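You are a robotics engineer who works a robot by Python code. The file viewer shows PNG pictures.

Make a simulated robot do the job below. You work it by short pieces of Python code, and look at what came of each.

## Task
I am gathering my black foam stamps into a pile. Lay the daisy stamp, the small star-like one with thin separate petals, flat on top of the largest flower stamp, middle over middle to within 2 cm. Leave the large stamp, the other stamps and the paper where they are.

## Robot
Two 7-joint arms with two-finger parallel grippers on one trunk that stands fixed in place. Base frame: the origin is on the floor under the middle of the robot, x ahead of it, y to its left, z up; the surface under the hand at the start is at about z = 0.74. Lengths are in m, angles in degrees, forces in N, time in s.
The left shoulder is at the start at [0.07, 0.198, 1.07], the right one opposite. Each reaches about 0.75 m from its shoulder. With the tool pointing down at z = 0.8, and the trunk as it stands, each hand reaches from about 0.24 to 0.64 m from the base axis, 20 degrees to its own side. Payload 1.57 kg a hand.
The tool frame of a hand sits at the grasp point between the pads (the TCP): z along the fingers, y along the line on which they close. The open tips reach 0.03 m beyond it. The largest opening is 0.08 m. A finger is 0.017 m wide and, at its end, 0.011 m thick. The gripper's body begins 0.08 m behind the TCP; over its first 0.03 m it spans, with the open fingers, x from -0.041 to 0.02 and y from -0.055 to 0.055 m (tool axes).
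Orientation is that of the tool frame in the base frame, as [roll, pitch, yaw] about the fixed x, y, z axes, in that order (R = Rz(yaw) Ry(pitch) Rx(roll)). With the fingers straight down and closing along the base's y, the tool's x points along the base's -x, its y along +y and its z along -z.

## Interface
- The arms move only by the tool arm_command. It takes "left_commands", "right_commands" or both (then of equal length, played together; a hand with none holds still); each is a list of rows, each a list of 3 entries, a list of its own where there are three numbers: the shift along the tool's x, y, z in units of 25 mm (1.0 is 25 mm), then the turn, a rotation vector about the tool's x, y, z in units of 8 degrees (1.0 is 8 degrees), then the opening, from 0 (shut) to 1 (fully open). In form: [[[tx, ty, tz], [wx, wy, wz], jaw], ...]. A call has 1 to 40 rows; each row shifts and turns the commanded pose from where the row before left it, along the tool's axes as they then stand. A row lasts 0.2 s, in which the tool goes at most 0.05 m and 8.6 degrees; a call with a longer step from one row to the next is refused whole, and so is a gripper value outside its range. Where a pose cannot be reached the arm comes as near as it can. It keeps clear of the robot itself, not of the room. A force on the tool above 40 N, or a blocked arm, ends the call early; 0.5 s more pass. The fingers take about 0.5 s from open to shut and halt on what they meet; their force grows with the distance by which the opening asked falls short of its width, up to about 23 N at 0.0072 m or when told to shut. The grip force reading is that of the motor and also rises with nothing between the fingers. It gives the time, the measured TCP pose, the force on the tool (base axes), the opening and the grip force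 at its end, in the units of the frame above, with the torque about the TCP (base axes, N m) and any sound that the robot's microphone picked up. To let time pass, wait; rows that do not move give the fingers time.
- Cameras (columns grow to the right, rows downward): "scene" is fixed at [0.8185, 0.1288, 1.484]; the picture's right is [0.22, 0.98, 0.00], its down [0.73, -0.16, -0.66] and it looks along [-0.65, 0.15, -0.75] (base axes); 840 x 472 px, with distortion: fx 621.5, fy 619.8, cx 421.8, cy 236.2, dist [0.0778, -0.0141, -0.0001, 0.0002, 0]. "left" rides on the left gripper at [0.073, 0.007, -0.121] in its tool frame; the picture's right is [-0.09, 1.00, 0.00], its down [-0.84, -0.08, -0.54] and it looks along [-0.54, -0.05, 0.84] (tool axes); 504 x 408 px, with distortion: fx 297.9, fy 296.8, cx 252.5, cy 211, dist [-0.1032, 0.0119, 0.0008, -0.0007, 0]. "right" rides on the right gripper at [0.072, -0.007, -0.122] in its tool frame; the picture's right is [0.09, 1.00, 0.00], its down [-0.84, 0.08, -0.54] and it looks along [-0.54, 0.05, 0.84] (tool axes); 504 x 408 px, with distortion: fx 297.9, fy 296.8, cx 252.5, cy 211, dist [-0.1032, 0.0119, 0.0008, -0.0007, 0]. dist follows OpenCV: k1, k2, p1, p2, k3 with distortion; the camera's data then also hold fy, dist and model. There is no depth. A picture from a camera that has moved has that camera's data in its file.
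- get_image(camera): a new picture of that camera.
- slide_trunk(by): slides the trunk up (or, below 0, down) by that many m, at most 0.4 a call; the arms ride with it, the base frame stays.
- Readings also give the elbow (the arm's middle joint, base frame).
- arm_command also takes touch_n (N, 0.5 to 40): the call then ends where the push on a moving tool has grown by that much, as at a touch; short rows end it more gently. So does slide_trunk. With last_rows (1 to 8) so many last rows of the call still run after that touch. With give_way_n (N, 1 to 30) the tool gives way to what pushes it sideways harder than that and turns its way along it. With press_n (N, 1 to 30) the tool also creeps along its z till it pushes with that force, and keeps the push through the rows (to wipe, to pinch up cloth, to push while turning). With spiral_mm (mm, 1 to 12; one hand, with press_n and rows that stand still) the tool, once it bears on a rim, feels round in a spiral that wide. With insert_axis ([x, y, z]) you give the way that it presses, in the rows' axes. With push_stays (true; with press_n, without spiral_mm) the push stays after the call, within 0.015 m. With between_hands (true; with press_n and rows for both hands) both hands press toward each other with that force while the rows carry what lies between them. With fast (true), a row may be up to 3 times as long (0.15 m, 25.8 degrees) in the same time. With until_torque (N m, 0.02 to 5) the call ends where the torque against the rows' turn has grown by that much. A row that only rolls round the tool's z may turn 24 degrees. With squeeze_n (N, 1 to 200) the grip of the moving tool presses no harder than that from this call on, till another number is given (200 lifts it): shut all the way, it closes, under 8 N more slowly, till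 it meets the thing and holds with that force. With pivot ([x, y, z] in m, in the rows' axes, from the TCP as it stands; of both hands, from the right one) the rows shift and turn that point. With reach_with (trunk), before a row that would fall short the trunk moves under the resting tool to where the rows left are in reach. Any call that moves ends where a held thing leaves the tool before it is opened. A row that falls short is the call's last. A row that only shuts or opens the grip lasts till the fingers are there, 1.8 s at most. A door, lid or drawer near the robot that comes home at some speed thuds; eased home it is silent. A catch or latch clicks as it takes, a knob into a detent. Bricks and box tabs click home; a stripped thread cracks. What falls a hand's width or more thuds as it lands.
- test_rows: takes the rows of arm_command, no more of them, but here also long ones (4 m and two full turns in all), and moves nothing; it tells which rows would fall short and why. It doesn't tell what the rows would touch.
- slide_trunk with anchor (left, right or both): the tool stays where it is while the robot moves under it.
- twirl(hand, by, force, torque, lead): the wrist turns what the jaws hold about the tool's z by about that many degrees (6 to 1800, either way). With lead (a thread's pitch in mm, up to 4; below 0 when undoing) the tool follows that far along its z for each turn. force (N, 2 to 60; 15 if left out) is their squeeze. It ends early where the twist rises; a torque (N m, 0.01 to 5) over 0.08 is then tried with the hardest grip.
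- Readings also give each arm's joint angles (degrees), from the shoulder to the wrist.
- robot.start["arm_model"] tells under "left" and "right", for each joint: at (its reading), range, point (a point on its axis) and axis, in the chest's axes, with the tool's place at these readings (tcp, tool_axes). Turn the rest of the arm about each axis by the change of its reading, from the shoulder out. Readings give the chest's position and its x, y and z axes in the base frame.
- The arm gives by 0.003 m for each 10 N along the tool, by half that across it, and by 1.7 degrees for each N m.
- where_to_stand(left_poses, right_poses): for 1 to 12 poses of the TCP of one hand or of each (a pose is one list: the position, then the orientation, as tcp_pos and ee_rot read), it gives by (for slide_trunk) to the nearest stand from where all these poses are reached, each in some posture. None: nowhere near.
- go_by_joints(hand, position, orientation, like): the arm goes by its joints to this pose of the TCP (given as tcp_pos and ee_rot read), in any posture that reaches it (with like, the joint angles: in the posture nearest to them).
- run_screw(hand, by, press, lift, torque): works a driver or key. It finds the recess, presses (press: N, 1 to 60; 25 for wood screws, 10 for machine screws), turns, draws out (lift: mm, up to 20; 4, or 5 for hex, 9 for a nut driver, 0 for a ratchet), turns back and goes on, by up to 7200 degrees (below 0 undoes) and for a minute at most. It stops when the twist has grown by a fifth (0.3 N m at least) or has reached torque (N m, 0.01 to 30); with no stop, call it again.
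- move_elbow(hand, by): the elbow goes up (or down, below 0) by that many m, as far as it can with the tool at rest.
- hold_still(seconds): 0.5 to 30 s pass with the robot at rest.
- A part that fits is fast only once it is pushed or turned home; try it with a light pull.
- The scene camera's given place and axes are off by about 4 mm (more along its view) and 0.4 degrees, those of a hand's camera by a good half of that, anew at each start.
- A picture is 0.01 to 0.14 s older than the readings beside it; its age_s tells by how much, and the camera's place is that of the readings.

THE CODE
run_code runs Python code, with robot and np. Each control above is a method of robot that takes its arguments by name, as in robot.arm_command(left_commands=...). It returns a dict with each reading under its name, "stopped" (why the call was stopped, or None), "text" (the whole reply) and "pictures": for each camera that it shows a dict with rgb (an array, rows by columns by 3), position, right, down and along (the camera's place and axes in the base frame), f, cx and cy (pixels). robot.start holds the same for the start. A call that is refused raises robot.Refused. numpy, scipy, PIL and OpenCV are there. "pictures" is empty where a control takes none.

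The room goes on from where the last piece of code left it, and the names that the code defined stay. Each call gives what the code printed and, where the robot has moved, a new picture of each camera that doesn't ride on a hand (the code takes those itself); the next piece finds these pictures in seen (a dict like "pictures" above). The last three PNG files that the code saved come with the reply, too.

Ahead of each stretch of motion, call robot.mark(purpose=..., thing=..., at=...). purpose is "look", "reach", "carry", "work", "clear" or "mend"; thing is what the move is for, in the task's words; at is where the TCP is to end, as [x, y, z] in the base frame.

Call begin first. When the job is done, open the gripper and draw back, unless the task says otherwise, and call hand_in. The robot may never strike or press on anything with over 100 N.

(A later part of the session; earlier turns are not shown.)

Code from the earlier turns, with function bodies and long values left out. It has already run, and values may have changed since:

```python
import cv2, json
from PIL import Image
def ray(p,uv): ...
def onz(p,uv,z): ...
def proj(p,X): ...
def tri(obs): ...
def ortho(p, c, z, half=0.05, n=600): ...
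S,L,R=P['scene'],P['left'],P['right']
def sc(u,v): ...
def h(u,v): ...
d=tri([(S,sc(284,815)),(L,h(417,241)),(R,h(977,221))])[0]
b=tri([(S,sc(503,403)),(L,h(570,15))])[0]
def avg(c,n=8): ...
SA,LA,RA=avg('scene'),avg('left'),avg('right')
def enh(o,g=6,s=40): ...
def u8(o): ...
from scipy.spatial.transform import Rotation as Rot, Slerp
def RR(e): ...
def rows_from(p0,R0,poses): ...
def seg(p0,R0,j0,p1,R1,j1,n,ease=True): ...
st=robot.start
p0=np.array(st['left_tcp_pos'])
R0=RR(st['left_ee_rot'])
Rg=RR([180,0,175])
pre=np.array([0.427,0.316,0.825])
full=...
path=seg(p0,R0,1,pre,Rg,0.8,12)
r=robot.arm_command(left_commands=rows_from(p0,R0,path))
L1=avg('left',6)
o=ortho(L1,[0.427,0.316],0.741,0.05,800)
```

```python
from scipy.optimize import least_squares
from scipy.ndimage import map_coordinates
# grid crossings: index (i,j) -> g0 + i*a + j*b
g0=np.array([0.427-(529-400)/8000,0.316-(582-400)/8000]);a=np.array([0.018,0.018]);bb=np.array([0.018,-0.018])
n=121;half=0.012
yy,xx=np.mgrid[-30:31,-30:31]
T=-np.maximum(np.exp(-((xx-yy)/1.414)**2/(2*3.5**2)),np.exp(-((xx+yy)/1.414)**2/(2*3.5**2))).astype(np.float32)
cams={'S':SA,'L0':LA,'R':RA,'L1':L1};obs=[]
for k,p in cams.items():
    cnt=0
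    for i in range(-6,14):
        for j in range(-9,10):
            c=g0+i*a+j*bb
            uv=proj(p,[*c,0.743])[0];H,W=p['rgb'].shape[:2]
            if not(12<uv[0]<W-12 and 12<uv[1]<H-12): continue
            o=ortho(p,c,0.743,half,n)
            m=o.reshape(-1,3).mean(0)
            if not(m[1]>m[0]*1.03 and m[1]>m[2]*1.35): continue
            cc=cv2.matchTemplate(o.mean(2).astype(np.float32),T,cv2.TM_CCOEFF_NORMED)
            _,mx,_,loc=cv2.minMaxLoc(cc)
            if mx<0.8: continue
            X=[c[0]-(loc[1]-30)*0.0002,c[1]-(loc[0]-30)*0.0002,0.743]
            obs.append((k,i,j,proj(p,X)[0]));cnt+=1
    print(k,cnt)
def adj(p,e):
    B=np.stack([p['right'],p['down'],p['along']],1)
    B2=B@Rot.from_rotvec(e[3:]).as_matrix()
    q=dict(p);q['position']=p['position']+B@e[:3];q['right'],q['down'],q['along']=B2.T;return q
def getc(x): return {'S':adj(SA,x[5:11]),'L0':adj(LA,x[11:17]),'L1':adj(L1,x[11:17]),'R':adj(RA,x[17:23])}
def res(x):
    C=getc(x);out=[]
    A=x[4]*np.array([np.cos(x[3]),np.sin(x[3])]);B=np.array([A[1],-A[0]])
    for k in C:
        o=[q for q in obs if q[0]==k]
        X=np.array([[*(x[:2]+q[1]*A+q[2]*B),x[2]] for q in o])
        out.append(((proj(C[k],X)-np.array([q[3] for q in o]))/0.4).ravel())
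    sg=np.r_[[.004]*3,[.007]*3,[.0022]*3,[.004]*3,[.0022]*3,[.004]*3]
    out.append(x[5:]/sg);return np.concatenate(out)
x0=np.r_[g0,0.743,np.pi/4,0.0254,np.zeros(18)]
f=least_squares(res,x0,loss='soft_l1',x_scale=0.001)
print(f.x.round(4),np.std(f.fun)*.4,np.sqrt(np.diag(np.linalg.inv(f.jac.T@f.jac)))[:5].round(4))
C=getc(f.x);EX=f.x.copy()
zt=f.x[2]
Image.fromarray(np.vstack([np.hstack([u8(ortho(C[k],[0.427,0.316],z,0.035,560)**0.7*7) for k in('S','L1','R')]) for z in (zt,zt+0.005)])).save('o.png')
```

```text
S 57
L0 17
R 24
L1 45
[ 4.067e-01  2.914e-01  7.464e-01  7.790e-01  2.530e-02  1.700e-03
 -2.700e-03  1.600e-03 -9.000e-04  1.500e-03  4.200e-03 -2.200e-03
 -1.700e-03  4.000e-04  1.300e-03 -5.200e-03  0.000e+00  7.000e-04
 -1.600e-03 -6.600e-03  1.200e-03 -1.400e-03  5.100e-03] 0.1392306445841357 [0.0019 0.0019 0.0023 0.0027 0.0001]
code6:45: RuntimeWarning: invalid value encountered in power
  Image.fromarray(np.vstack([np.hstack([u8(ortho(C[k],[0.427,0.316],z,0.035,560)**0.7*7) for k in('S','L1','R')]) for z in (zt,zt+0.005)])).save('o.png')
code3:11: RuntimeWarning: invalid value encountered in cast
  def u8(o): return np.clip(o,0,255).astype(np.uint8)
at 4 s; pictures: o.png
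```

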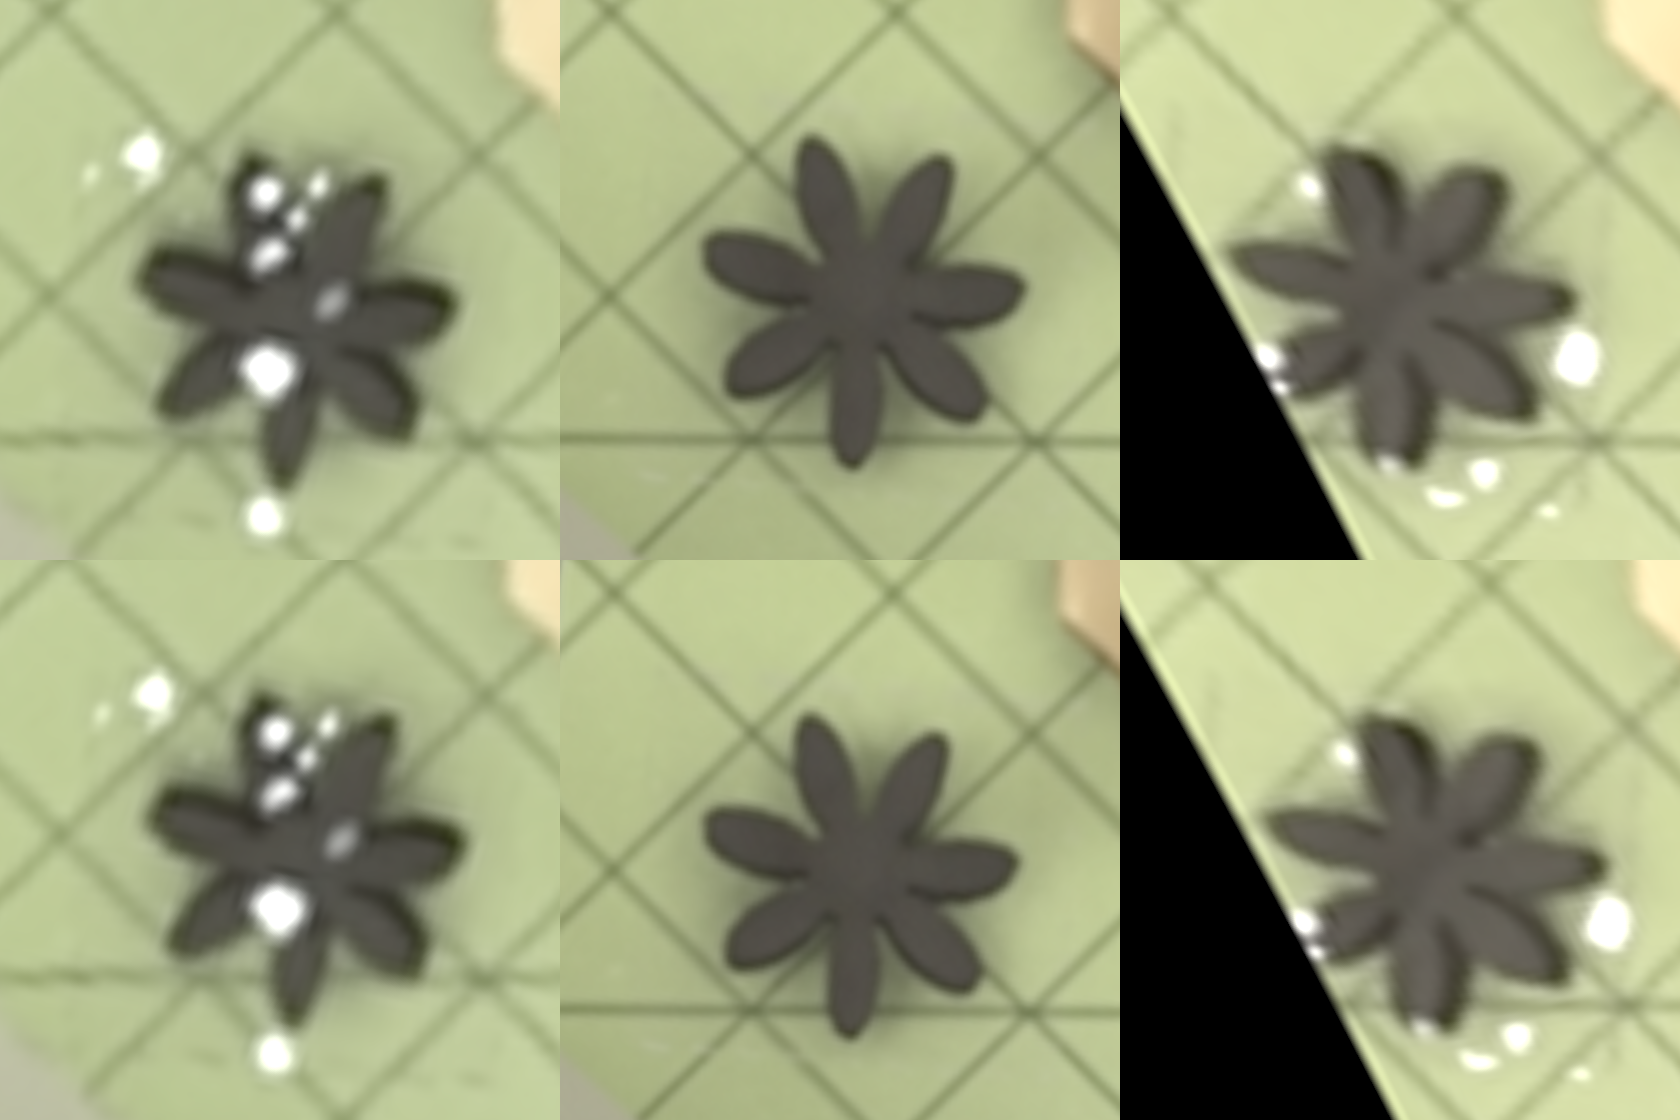

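```python
pc=np.array(r['left_tcp_pos']);Rc=RR(r['left_ee_rot']);w=r['left_gripper_width']
im=cv2.resize(u8(L1['rgb'][140:230,150:360]*1.6),None,fx=7,fy=7,interpolation=cv2.INTER_CUBIC)
for cam,col in((L1,(255,0,0)),(C['L1'],(0,255,255))):
    for sy in(-1,1):
        for sx in(-1,1):
            for dy in (0,0.011):
                uv=proj(cam,pc+Rc.apply([sx*.0085,sy*(w/2+dy),0.03]))[0]
                cv2.circle(im,(int((uv[0]-150+.5)*7),int((uv[1]-140+.5)*7)),4,col,-1)
Image.fromarray(im).save('l.png')
Image.fromarray(np.vstack([np.hstack([enh(ortho(C[k],[0.275,0.445],z,0.08,640),5,60) for k in('S','L0')]) for z in (zt,zt+0.006)])).save('o2.png')
o=ortho(C['S'],[0.275,0.445],zt+0.003,0.06,600).mean(2)
m=(o<62).astype(np.uint8)
cs,_=cv2.findContours(m,cv2.RETR_EXTERNAL,cv2.CHAIN_APPROX_NONE);c=max(cs,key=cv2.contourArea)
M=cv2.moments(cv2.convexHull(c));print('hull centre',0.275-(M['m01']/M['m00']-300)*.0002,0.445-(M['m10']/M['m00']-300)*.0002)
```

```text
hull centre 0.2727779232449958 0.4417052515036181
at 4 s; pictures: l.png, o2.png
```

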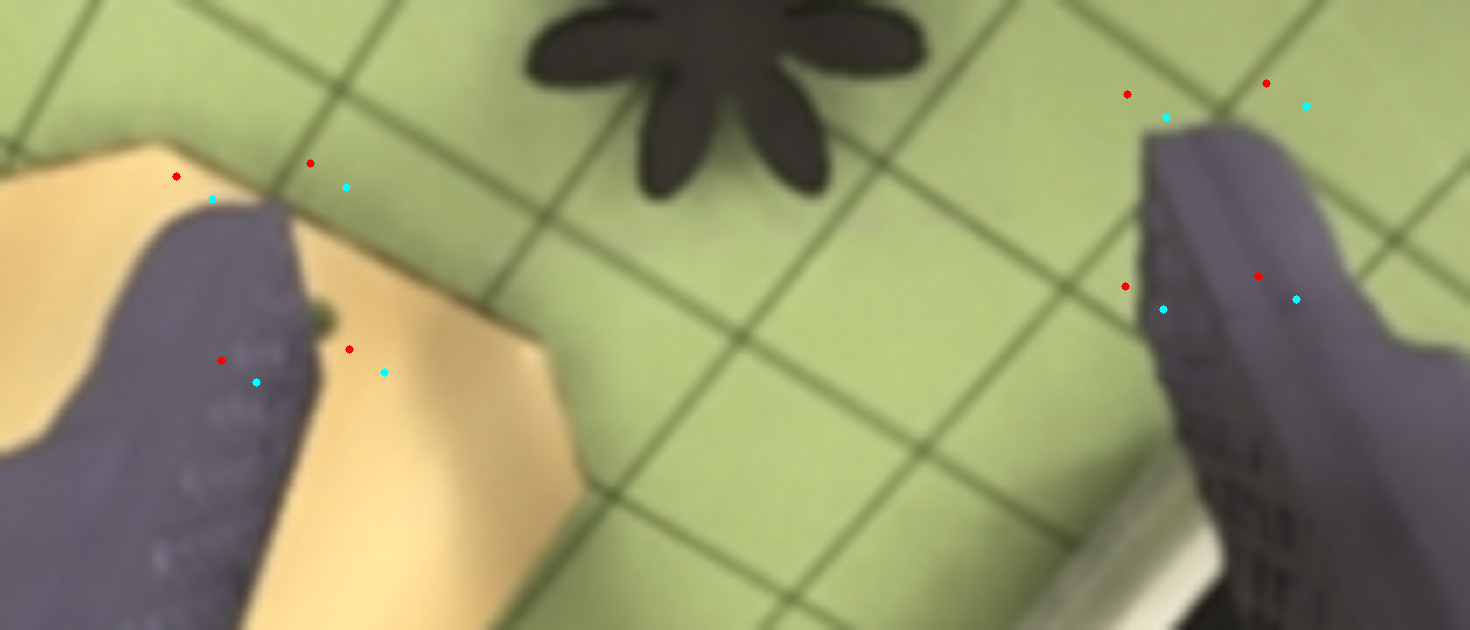

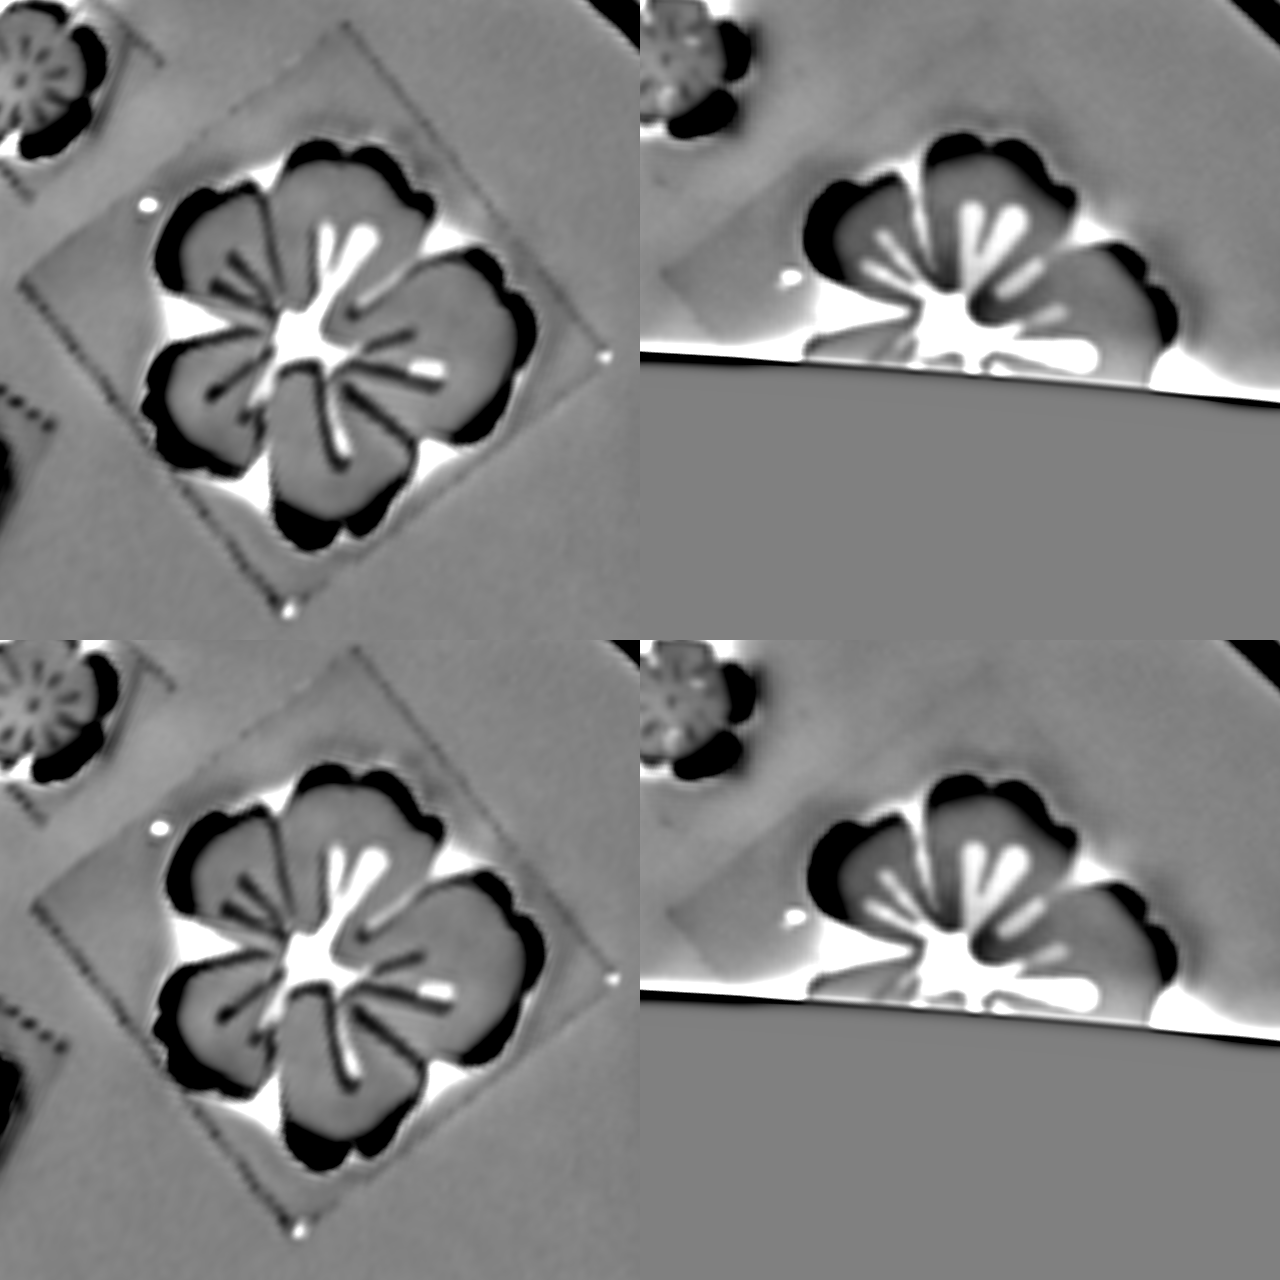

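```python
G=np.array([0.4235,0.3165,0.776])
robot.mark(purpose="reach",thing="daisy stamp",at=G.tolist())
path=seg(pc,Rc,.8,[G[0],G[1],0.783],Rg,.8,9,ease=False)
path+=[([G[0],G[1],z],Rg,.8) for z in np.arange(0.7815,0.7675,-0.001)]
rows=rows_from(pc,Rc,path)+[[[0,0,-0.001/0.025],[0,0,0],.8]]
r=robot.arm_command(left_commands=rows,touch_n=2.5,last_rows=1);print(r['text'])
L2=avg('left',6)
Image.fromarray(u8(L2['rgb']*1.3)).resize((1260,1020),Image.BICUBIC).save('l.png')
S2=avg('scene',4)
Image.fromarray(u8(S2['rgb'][310:410,430:560]*1.3)).resize((1170,900),Image.BICUBIC).save('s.png')
```

```text
clock: 8.7
left_tcp_pos: [0.425, 0.3153, 0.7732]
left_ee_rot: [180.0, 0.0, 175.1]
left_force: [0.9, -0.3, -0.1]
left_moment: [0.02, 0.01, 0.0]
left_gripper_width: 0.0649
left_finger_force: 0.1
left_joint angles: [-45.5, 123.8, 18.9, 115.6, 100.1, -52.5, 36.2]
left_elbow: [0.1951, 0.4004, 1.1553]
right_tcp_pos: [0.452, 0.0412, 0.9506]
right_ee_rot: [-179.9, 0.0, -180.0]
right_force: [0.0, -0.6, -0.2]
right_moment: [-0.03, 0.02, -0.03]
right_gripper_width: 0.0803
right_finger_force: 0.0
right_joint angles: [95.5, 8.5, -79.4, 64.5, -90.0, 102.6, -123.5]
right_elbow: [0.3194, -0.2076, 1.1011]
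left joints allow a turn about the tool's z of: [210.0, -140.0]
a touch in row 21; it went on from row 25
trunk travel left (down, up): [-0.644, 0.296]
chest position: [0.0022, 0.0007, 1.0713]
chest axes: [[1.0, 0.0, -0.0028], [0.0, 1.0, -0.0012], [0.0028, 0.0012, 1.0]]
at 9 s; pictures: scene, l.png, s.png
```

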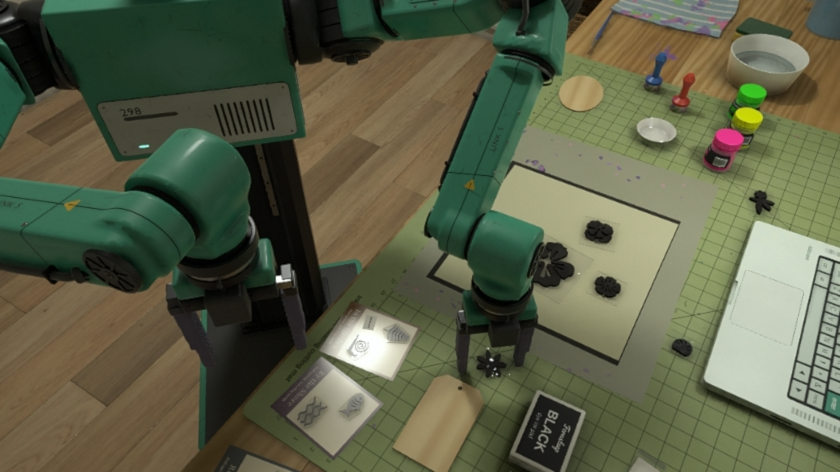

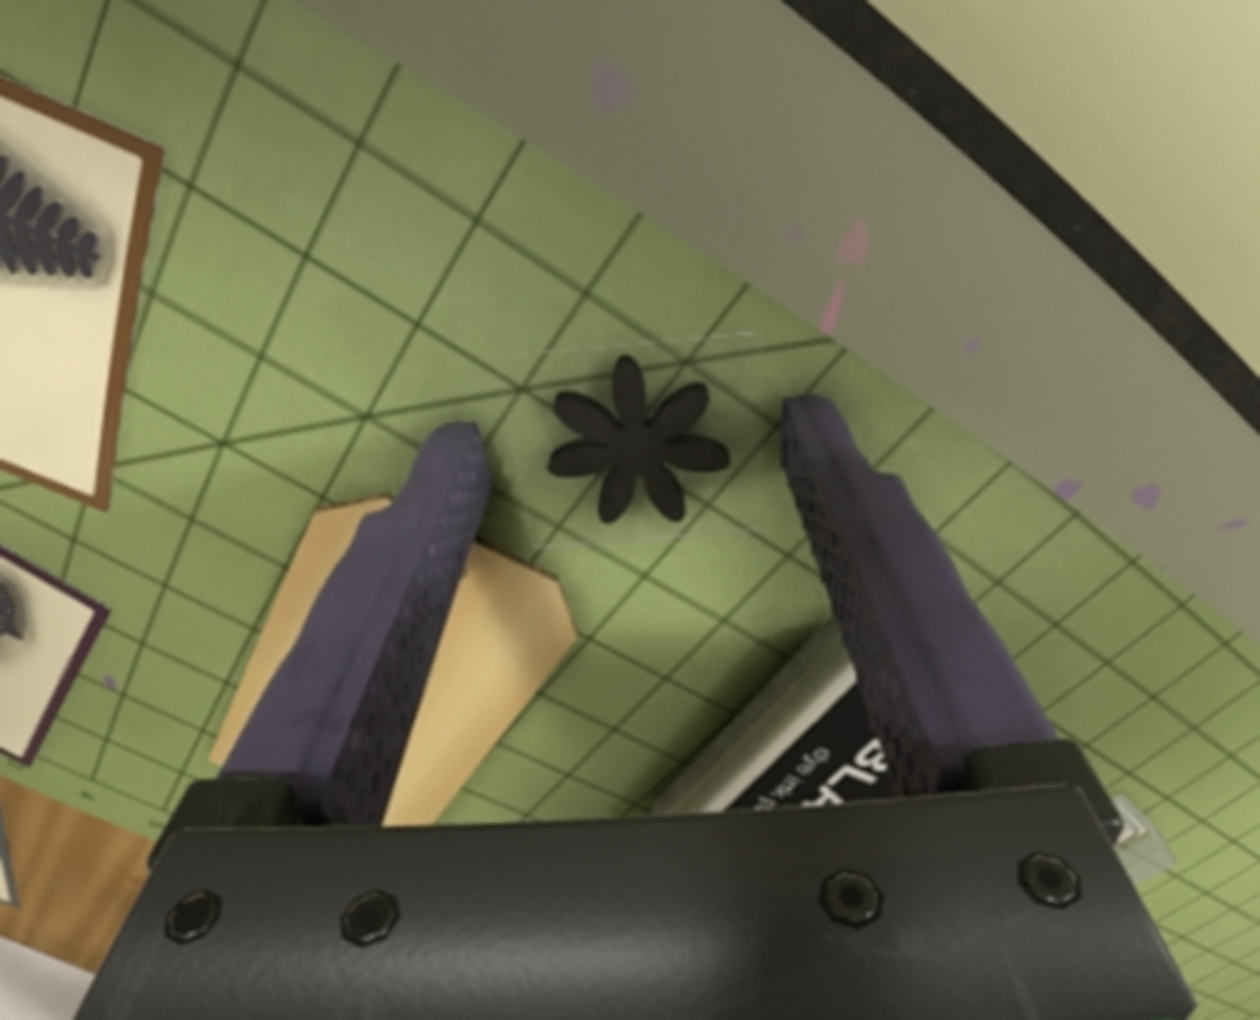

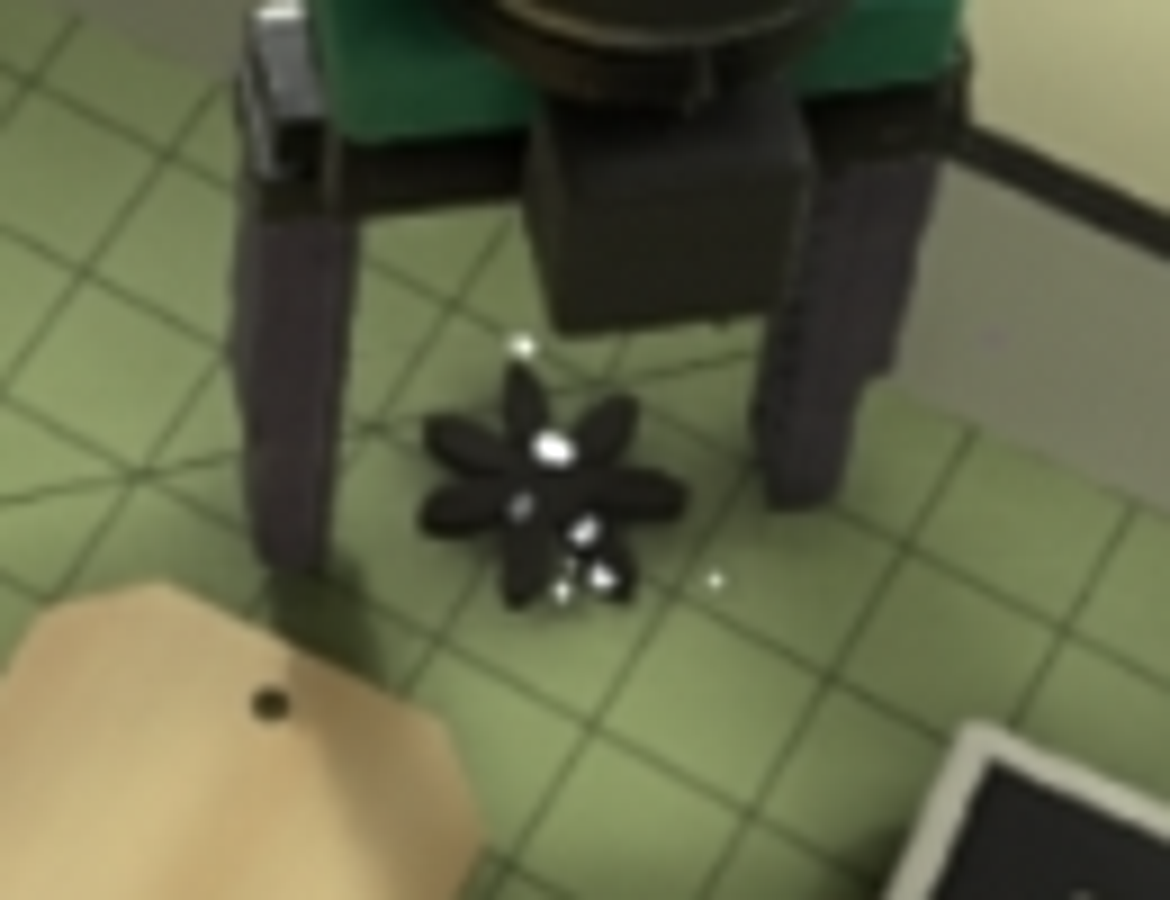

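```python
robot.mark(purpose="reach",thing="daisy stamp",at=r['left_tcp_pos'])
r=robot.arm_command(left_commands=[[[0,0,0],[0,0,0],0.0]],squeeze_n=6);print(r['text'])
L3=avg('left',4)
Image.fromarray(u8(L3['rgb']*1.3)).resize((1260,1020),Image.BICUBIC).save('l.png')
S3=avg('scene',4)
Image.fromarray(u8(S3['rgb'][310:410,430:560]*1.3)).resize((1170,900),Image.BICUBIC).save('s.png')
```

```text
clock: 10.1
left_tcp_pos: [0.4244, 0.3167, 0.7737]
left_ee_rot: [180.0, -0.2, 175.0]
left_force: [0.7, 0.7, -0.6]
left_mean force: [-0.08, -0.02, 0.0]
left_moment: [0.01, 0.01, 0.05]
left_gripper_width: 0.0535
left_finger_force: 6.8
left_joint angles: [-45.5, 123.7, 18.9, 115.5, 100.3, -52.8, 35.9]
left_elbow: [0.1939, 0.3989, 1.1555]
right_tcp_pos: [0.452, 0.0413, 0.9506]
right_ee_rot: [-179.9, 0.0, -180.0]
right_force: [-0.6, -0.3, -0.3]
right_mean force: [-0.06, -0.03, 0.3]
right_moment: [0.01, -0.04, 0.0]
right_gripper_width: 0.0803
right_finger_force: 0.1
right_joint angles: [95.5, 8.5, -79.4, 64.5, -90.0, 102.6, -123.5]
right_elbow: [0.3194, -0.2076, 1.1011]
left joints allow a turn about the tool's z of: [210.0, -140.0]
trunk travel left (down, up): [-0.644, 0.296]
chest position: [0.0023, 0.0007, 1.0713]
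chest axes: [[1.0, 0.0, -0.0029], [0.0, 1.0, -0.0013], [0.0029, 0.0013, 1.0]]
at 10 s; pictures: scene, l.png, s.png
```

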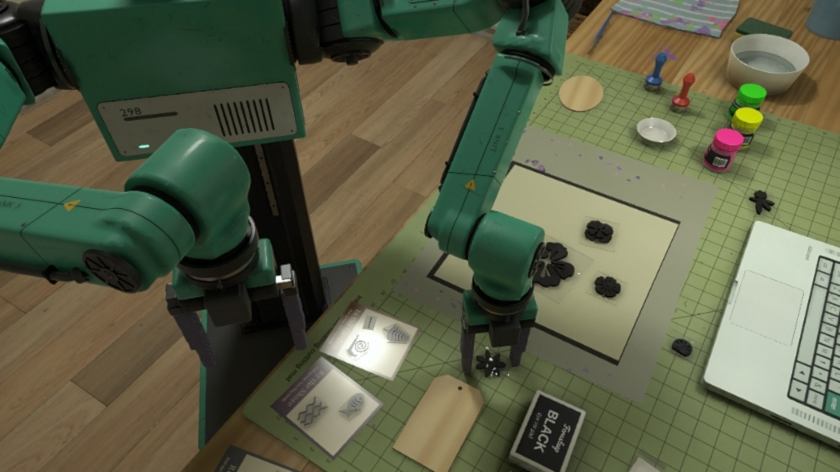

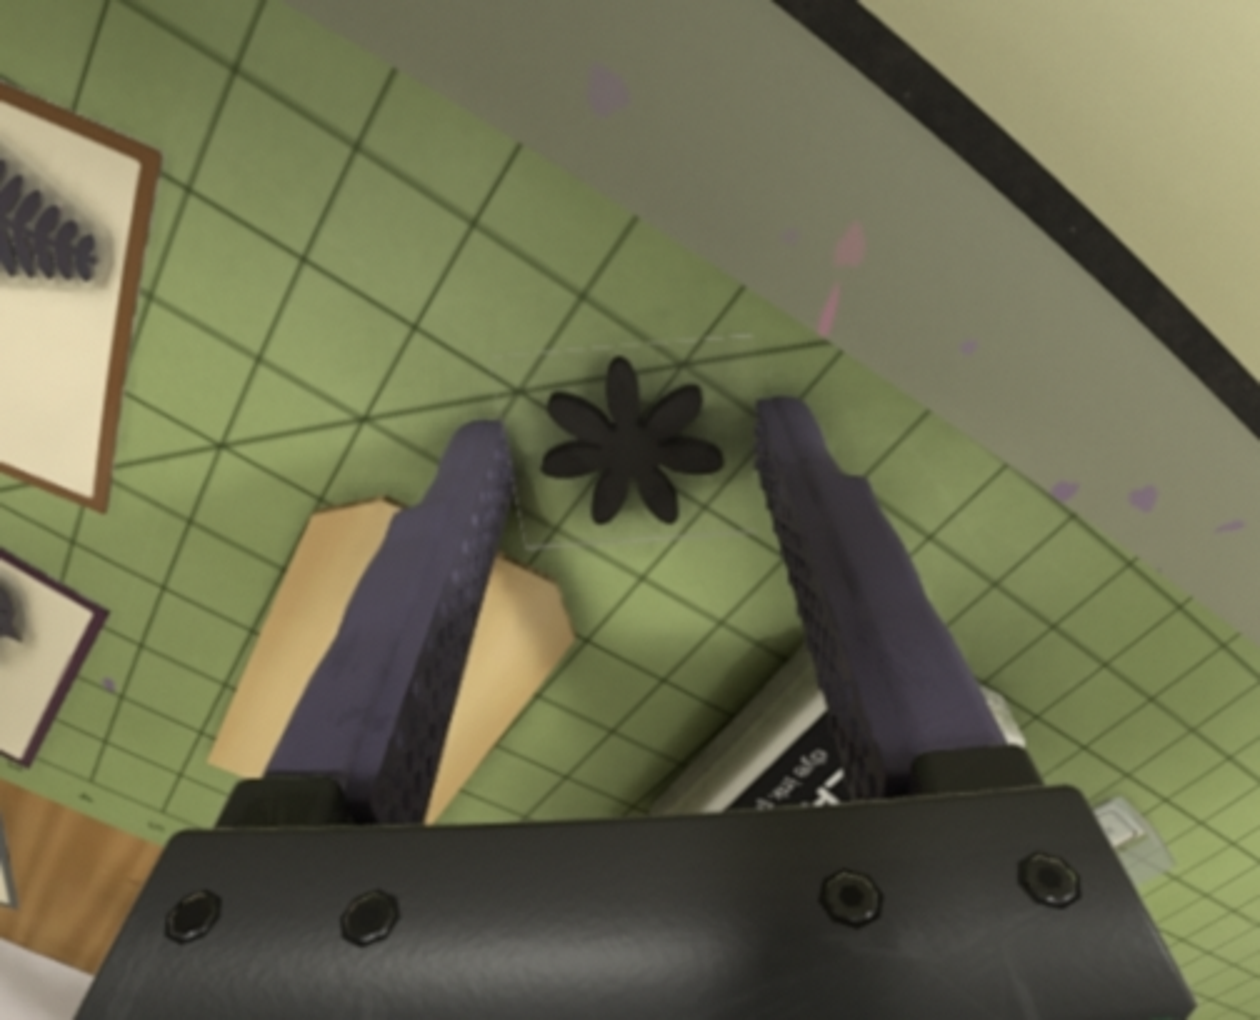

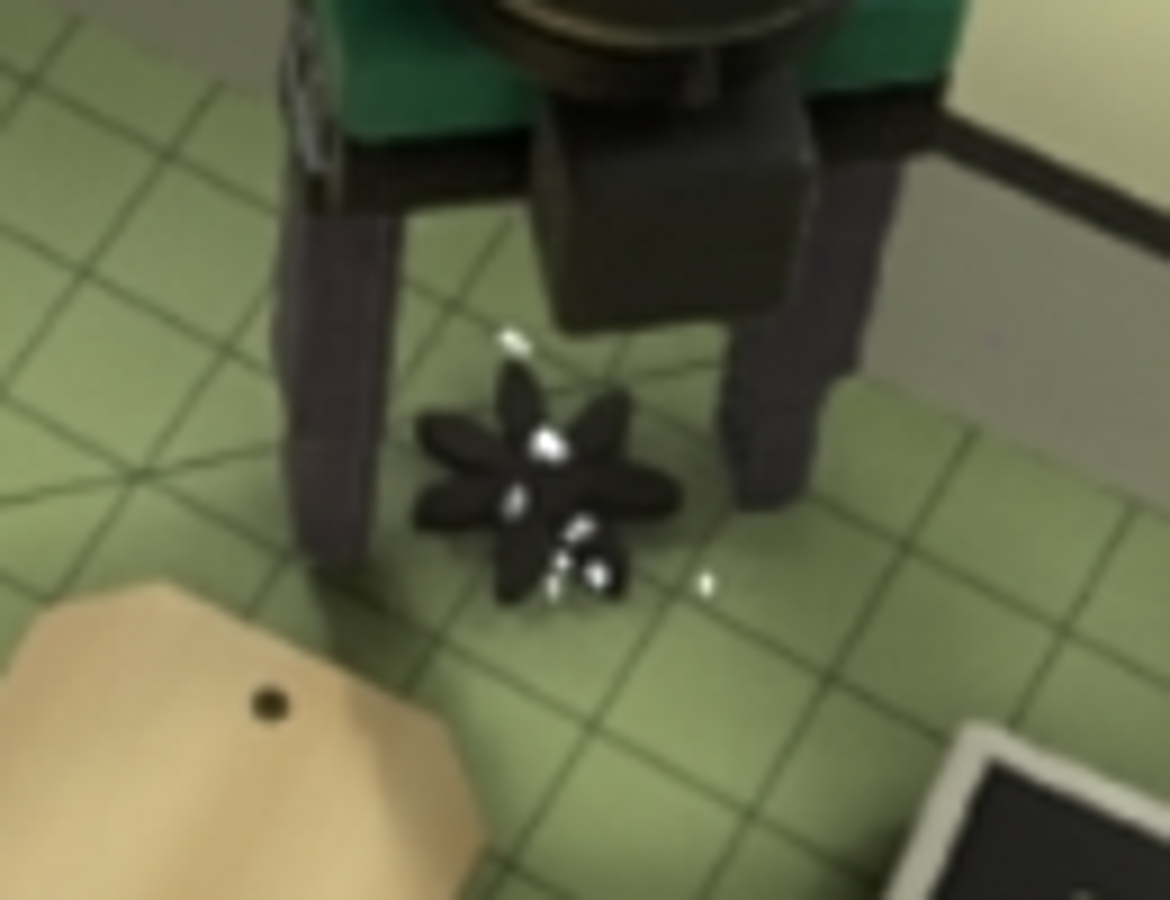

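```python
pc=np.array(r['left_tcp_pos']);Rc=RR(r['left_ee_rot'])
E=np.array([0.275,0.446,0.797])
robot.mark(purpose="carry",thing="daisy stamp",at=E.tolist())
B=[pc,pc+[0,0,0.075],E+[0,0,0.045],E];N=15;path=[]
for i in range(1,N+1):
    s=i/N;s=0.5*s+0.5*s*s*(3-2*s)
    path.append(((1-s)**3*B[0]+3*s*(1-s)**2*B[1]+3*s*s*(1-s)*B[2]+s**3*B[3],Rg,0.0))
r=robot.arm_command(left_commands=rows_from(pc,Rc,path));print(r['text'])
L4=avg('left',6)
Image.fromarray(u8(L4['rgb']*1.3)).resize((1260,1020),Image.BICUBIC).save('l.png')
S4=avg('scene',4)
Image.fromarray(u8(S4['rgb'][200:320,480:630]*1.3)).resize((1200,960),Image.BICUBIC).save('s.png')
o=ortho(L4,[0.275,0.446],0.748,0.08,800)
Image.fromarray(np.hstack([u8(o*1.6),np.dstack([enh(o,6,80)]*3)])).save('o.png')
```

```text
clock: 13.5
left_tcp_pos: [0.2752, 0.4448, 0.7972]
left_ee_rot: [179.8, 0.1, 175.1]
left_force: [0.6, -0.9, -0.1]
left_moment: [0.02, -0.01, -0.01]
left_gripper_width: 0.0535
left_finger_force: 6.0
left_joint angles: [16.2, 126.8, -51.2, 131.1, 102.0, -45.5, 9.5]
left_elbow: [0.0502, 0.4109, 1.2024]
right_tcp_pos: [0.452, 0.0413, 0.9505]
right_ee_rot: [-179.9, 0.0, -180.0]
right_force: [0.3, 0.6, 0.2]
right_moment: [-0.02, 0.0, 0.02]
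right_gripper_width: 0.0803
right_finger_force: 0.1
right_joint angles: [95.5, 8.5, -79.4, 64.4, -90.0, 102.6, -123.7]
right_elbow: [0.3208, -0.2052, 1.0978]
left joints allow a turn about the tool's z of: [180.0, -180.0]
trunk travel left (down, up): [-0.644, 0.296]
chest position: [0.0019, 0.0015, 1.0708]
chest axes: [[1.0, 0.0, -0.0022], [0.0, 1.0, -0.0015], [0.0022, 0.0015, 1.0]]
at 14 s; pictures: scene, l.png, s.png, o.png
```

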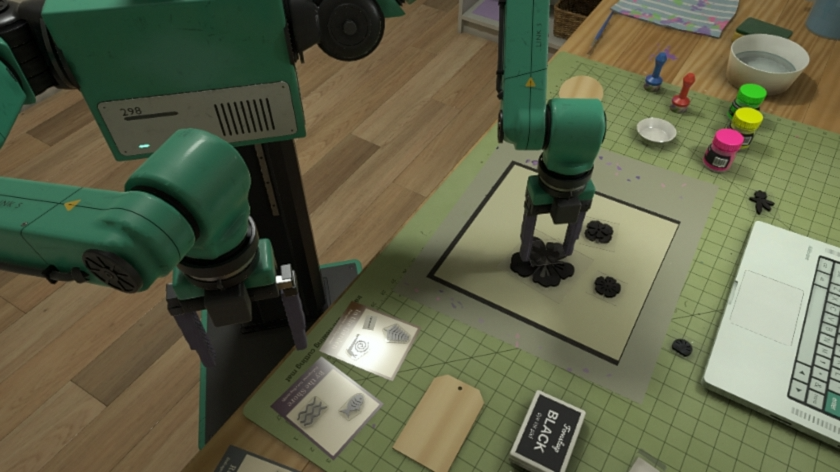

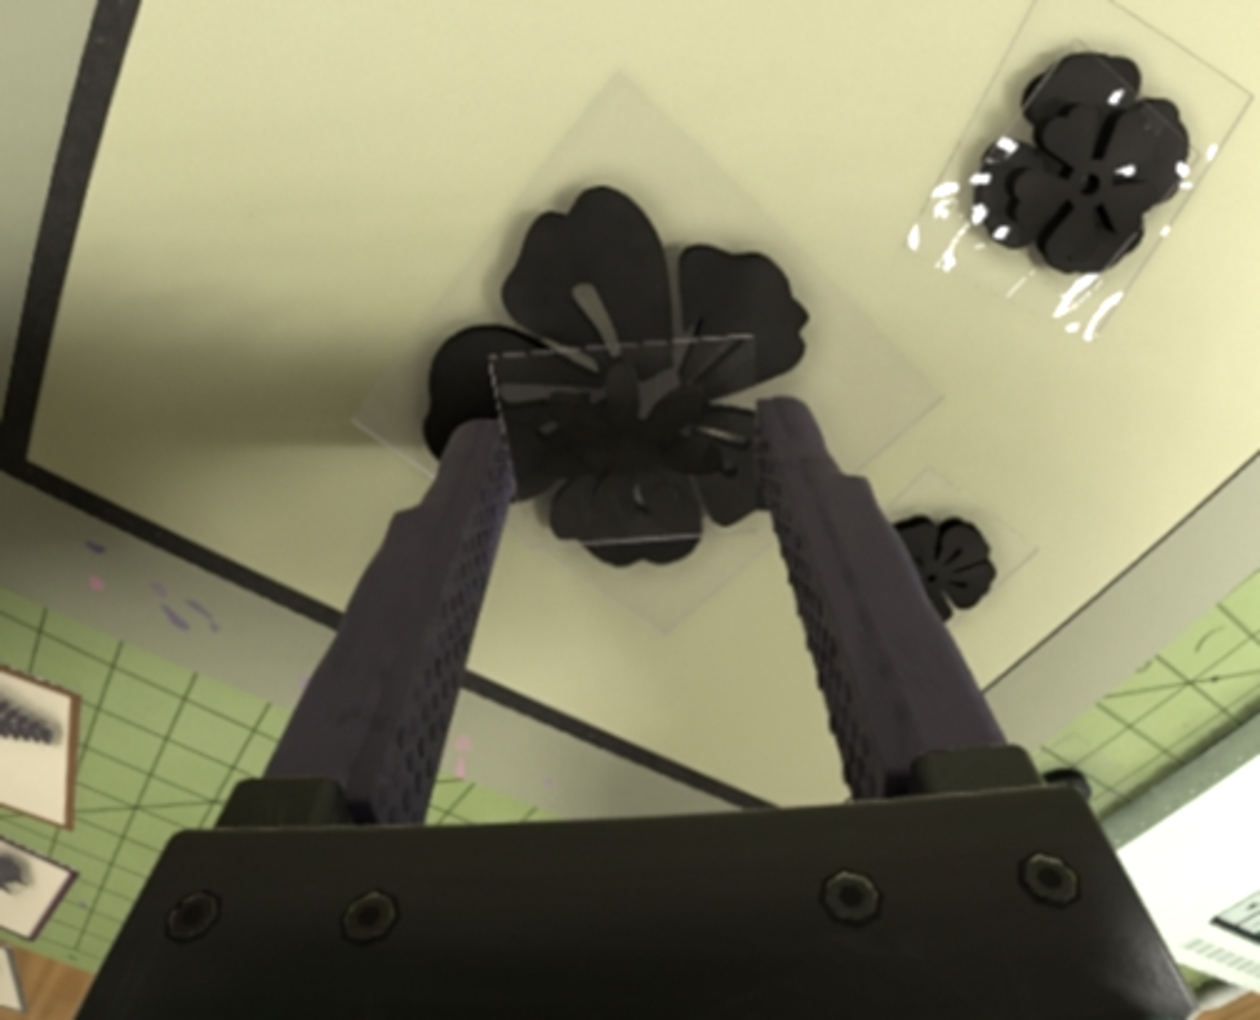

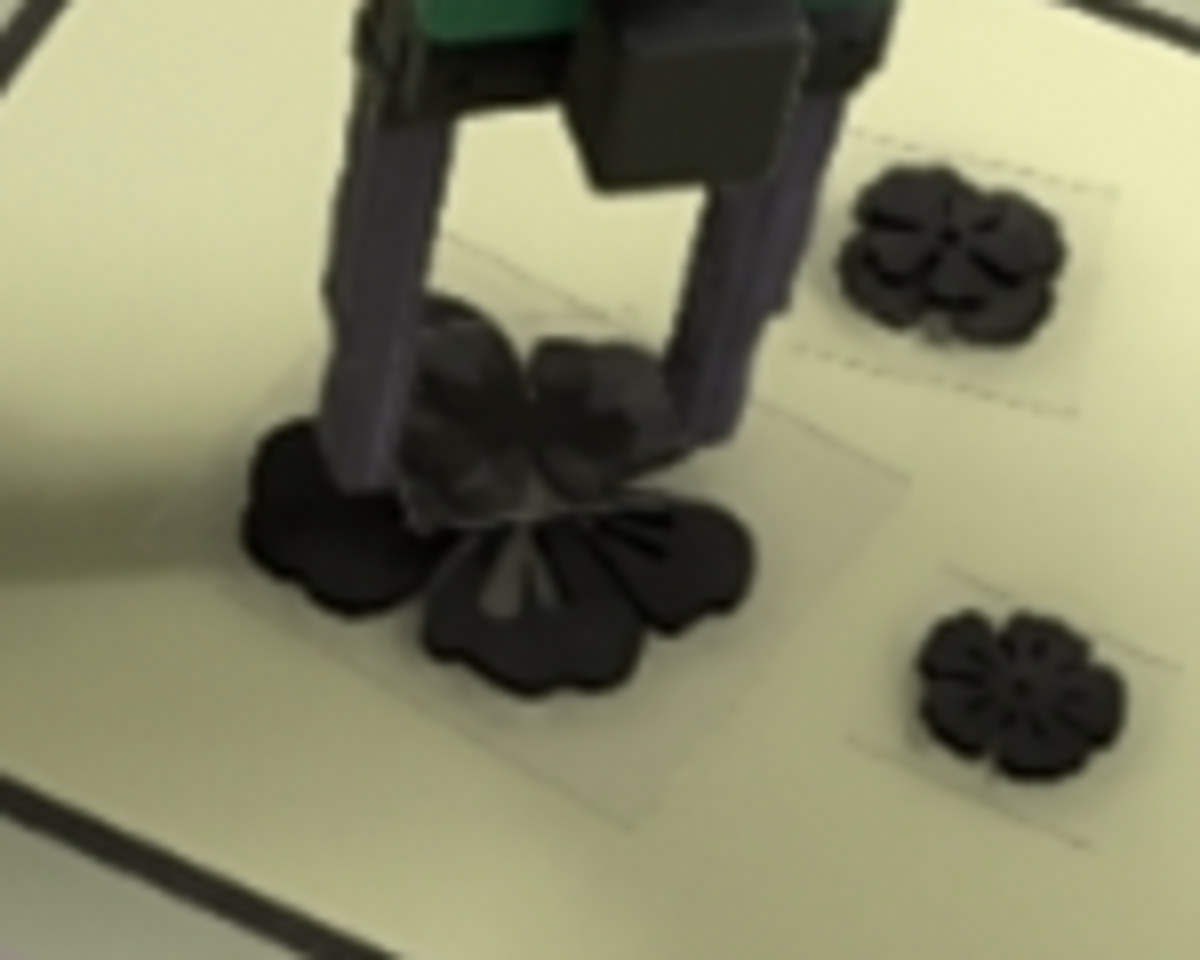

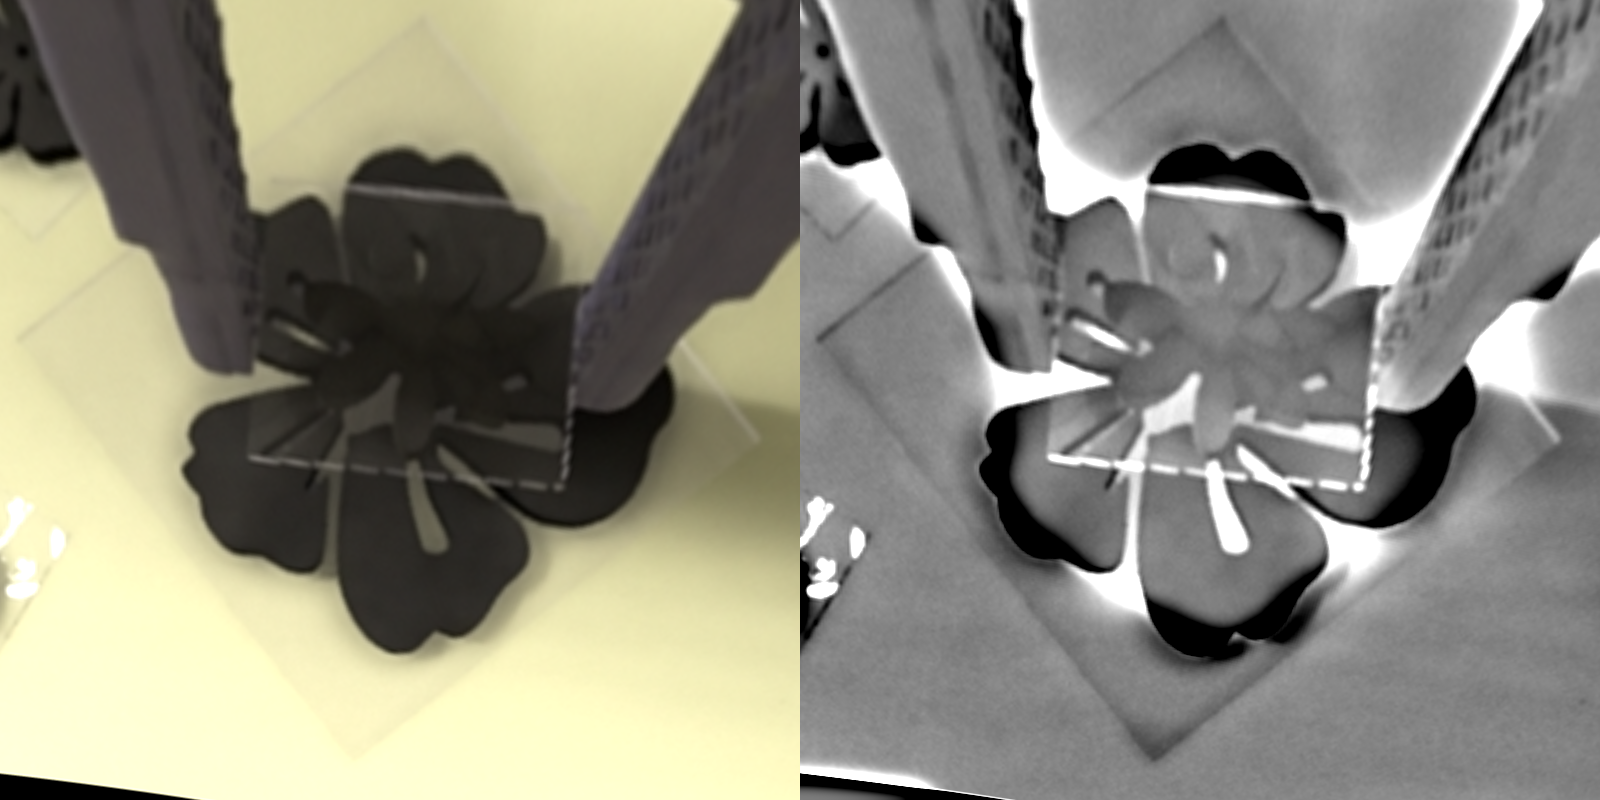

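```python
pc=np.array(r['left_tcp_pos']);Rc=RR(r['left_ee_rot'])
G=np.array([0.275,0.4455,0.778])
robot.mark(purpose="carry",thing="daisy stamp",at=G.tolist())
path=seg(pc,Rc,0,[G[0],G[1],0.785],Rg,0,4,ease=False)
path+=[([G[0],G[1],z],Rg,0) for z in np.arange(0.784,0.7735,-0.0008)]
rows=rows_from(pc,Rc,path)+[[[0,0,-0.0006/0.025],[0,0,0],0]]
r=robot.arm_command(left_commands=rows,touch_n=2.0,last_rows=1);print(len(rows),r['text'])
L5=avg('left',6)
Image.fromarray(u8(L5['rgb']*1.5)).resize((1260,1020),Image.BICUBIC).save('l.png')
S5=avg('scene',4)
Image.fromarray(u8(S5['rgb'][200:320,480:630]*1.5)).resize((1200,960),Image.BICUBIC).save('s.png')
```

```text
19 clock: 16.6
left_tcp_pos: [0.2759, 0.4461, 0.7803]
left_ee_rot: [-179.8, 0.0, 174.8]
left_force: [-0.6, -0.2, 0.9]
left_moment: [0.0, -0.02, -0.02]
left_gripper_width: 0.0535
left_finger_force: 6.3
left_joint angles: [14.3, 124.3, -52.2, 129.6, 99.6, -44.0, 10.0]
left_elbow: [0.0575, 0.4175, 1.1937]
right_tcp_pos: [0.4519, 0.0412, 0.9506]
right_ee_rot: [-179.9, 0.0, -180.0]
right_force: [0.0, -0.2, 0.6]
right_moment: [0.03, -0.02, -0.02]
right_gripper_width: 0.0803
right_finger_force: 0.0
right_joint angles: [95.5, 8.5, -79.4, 64.4, -90.0, 102.6, -123.7]
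right_elbow: [0.3208, -0.2052, 1.0978]
left joints allow a turn about the tool's z of: [180.0, -190.0]
a touch in row 11; it went on from row 19
trunk travel left (down, up): [-0.644, 0.296]
chest position: [0.0018, 0.0015, 1.0708]
chest axes: [[1.0, 0.0, -0.0022], [0.0, 1.0, -0.0014], [0.0022, 0.0014, 1.0]]
at 17 s; pictures: scene, l.png, s.png
```

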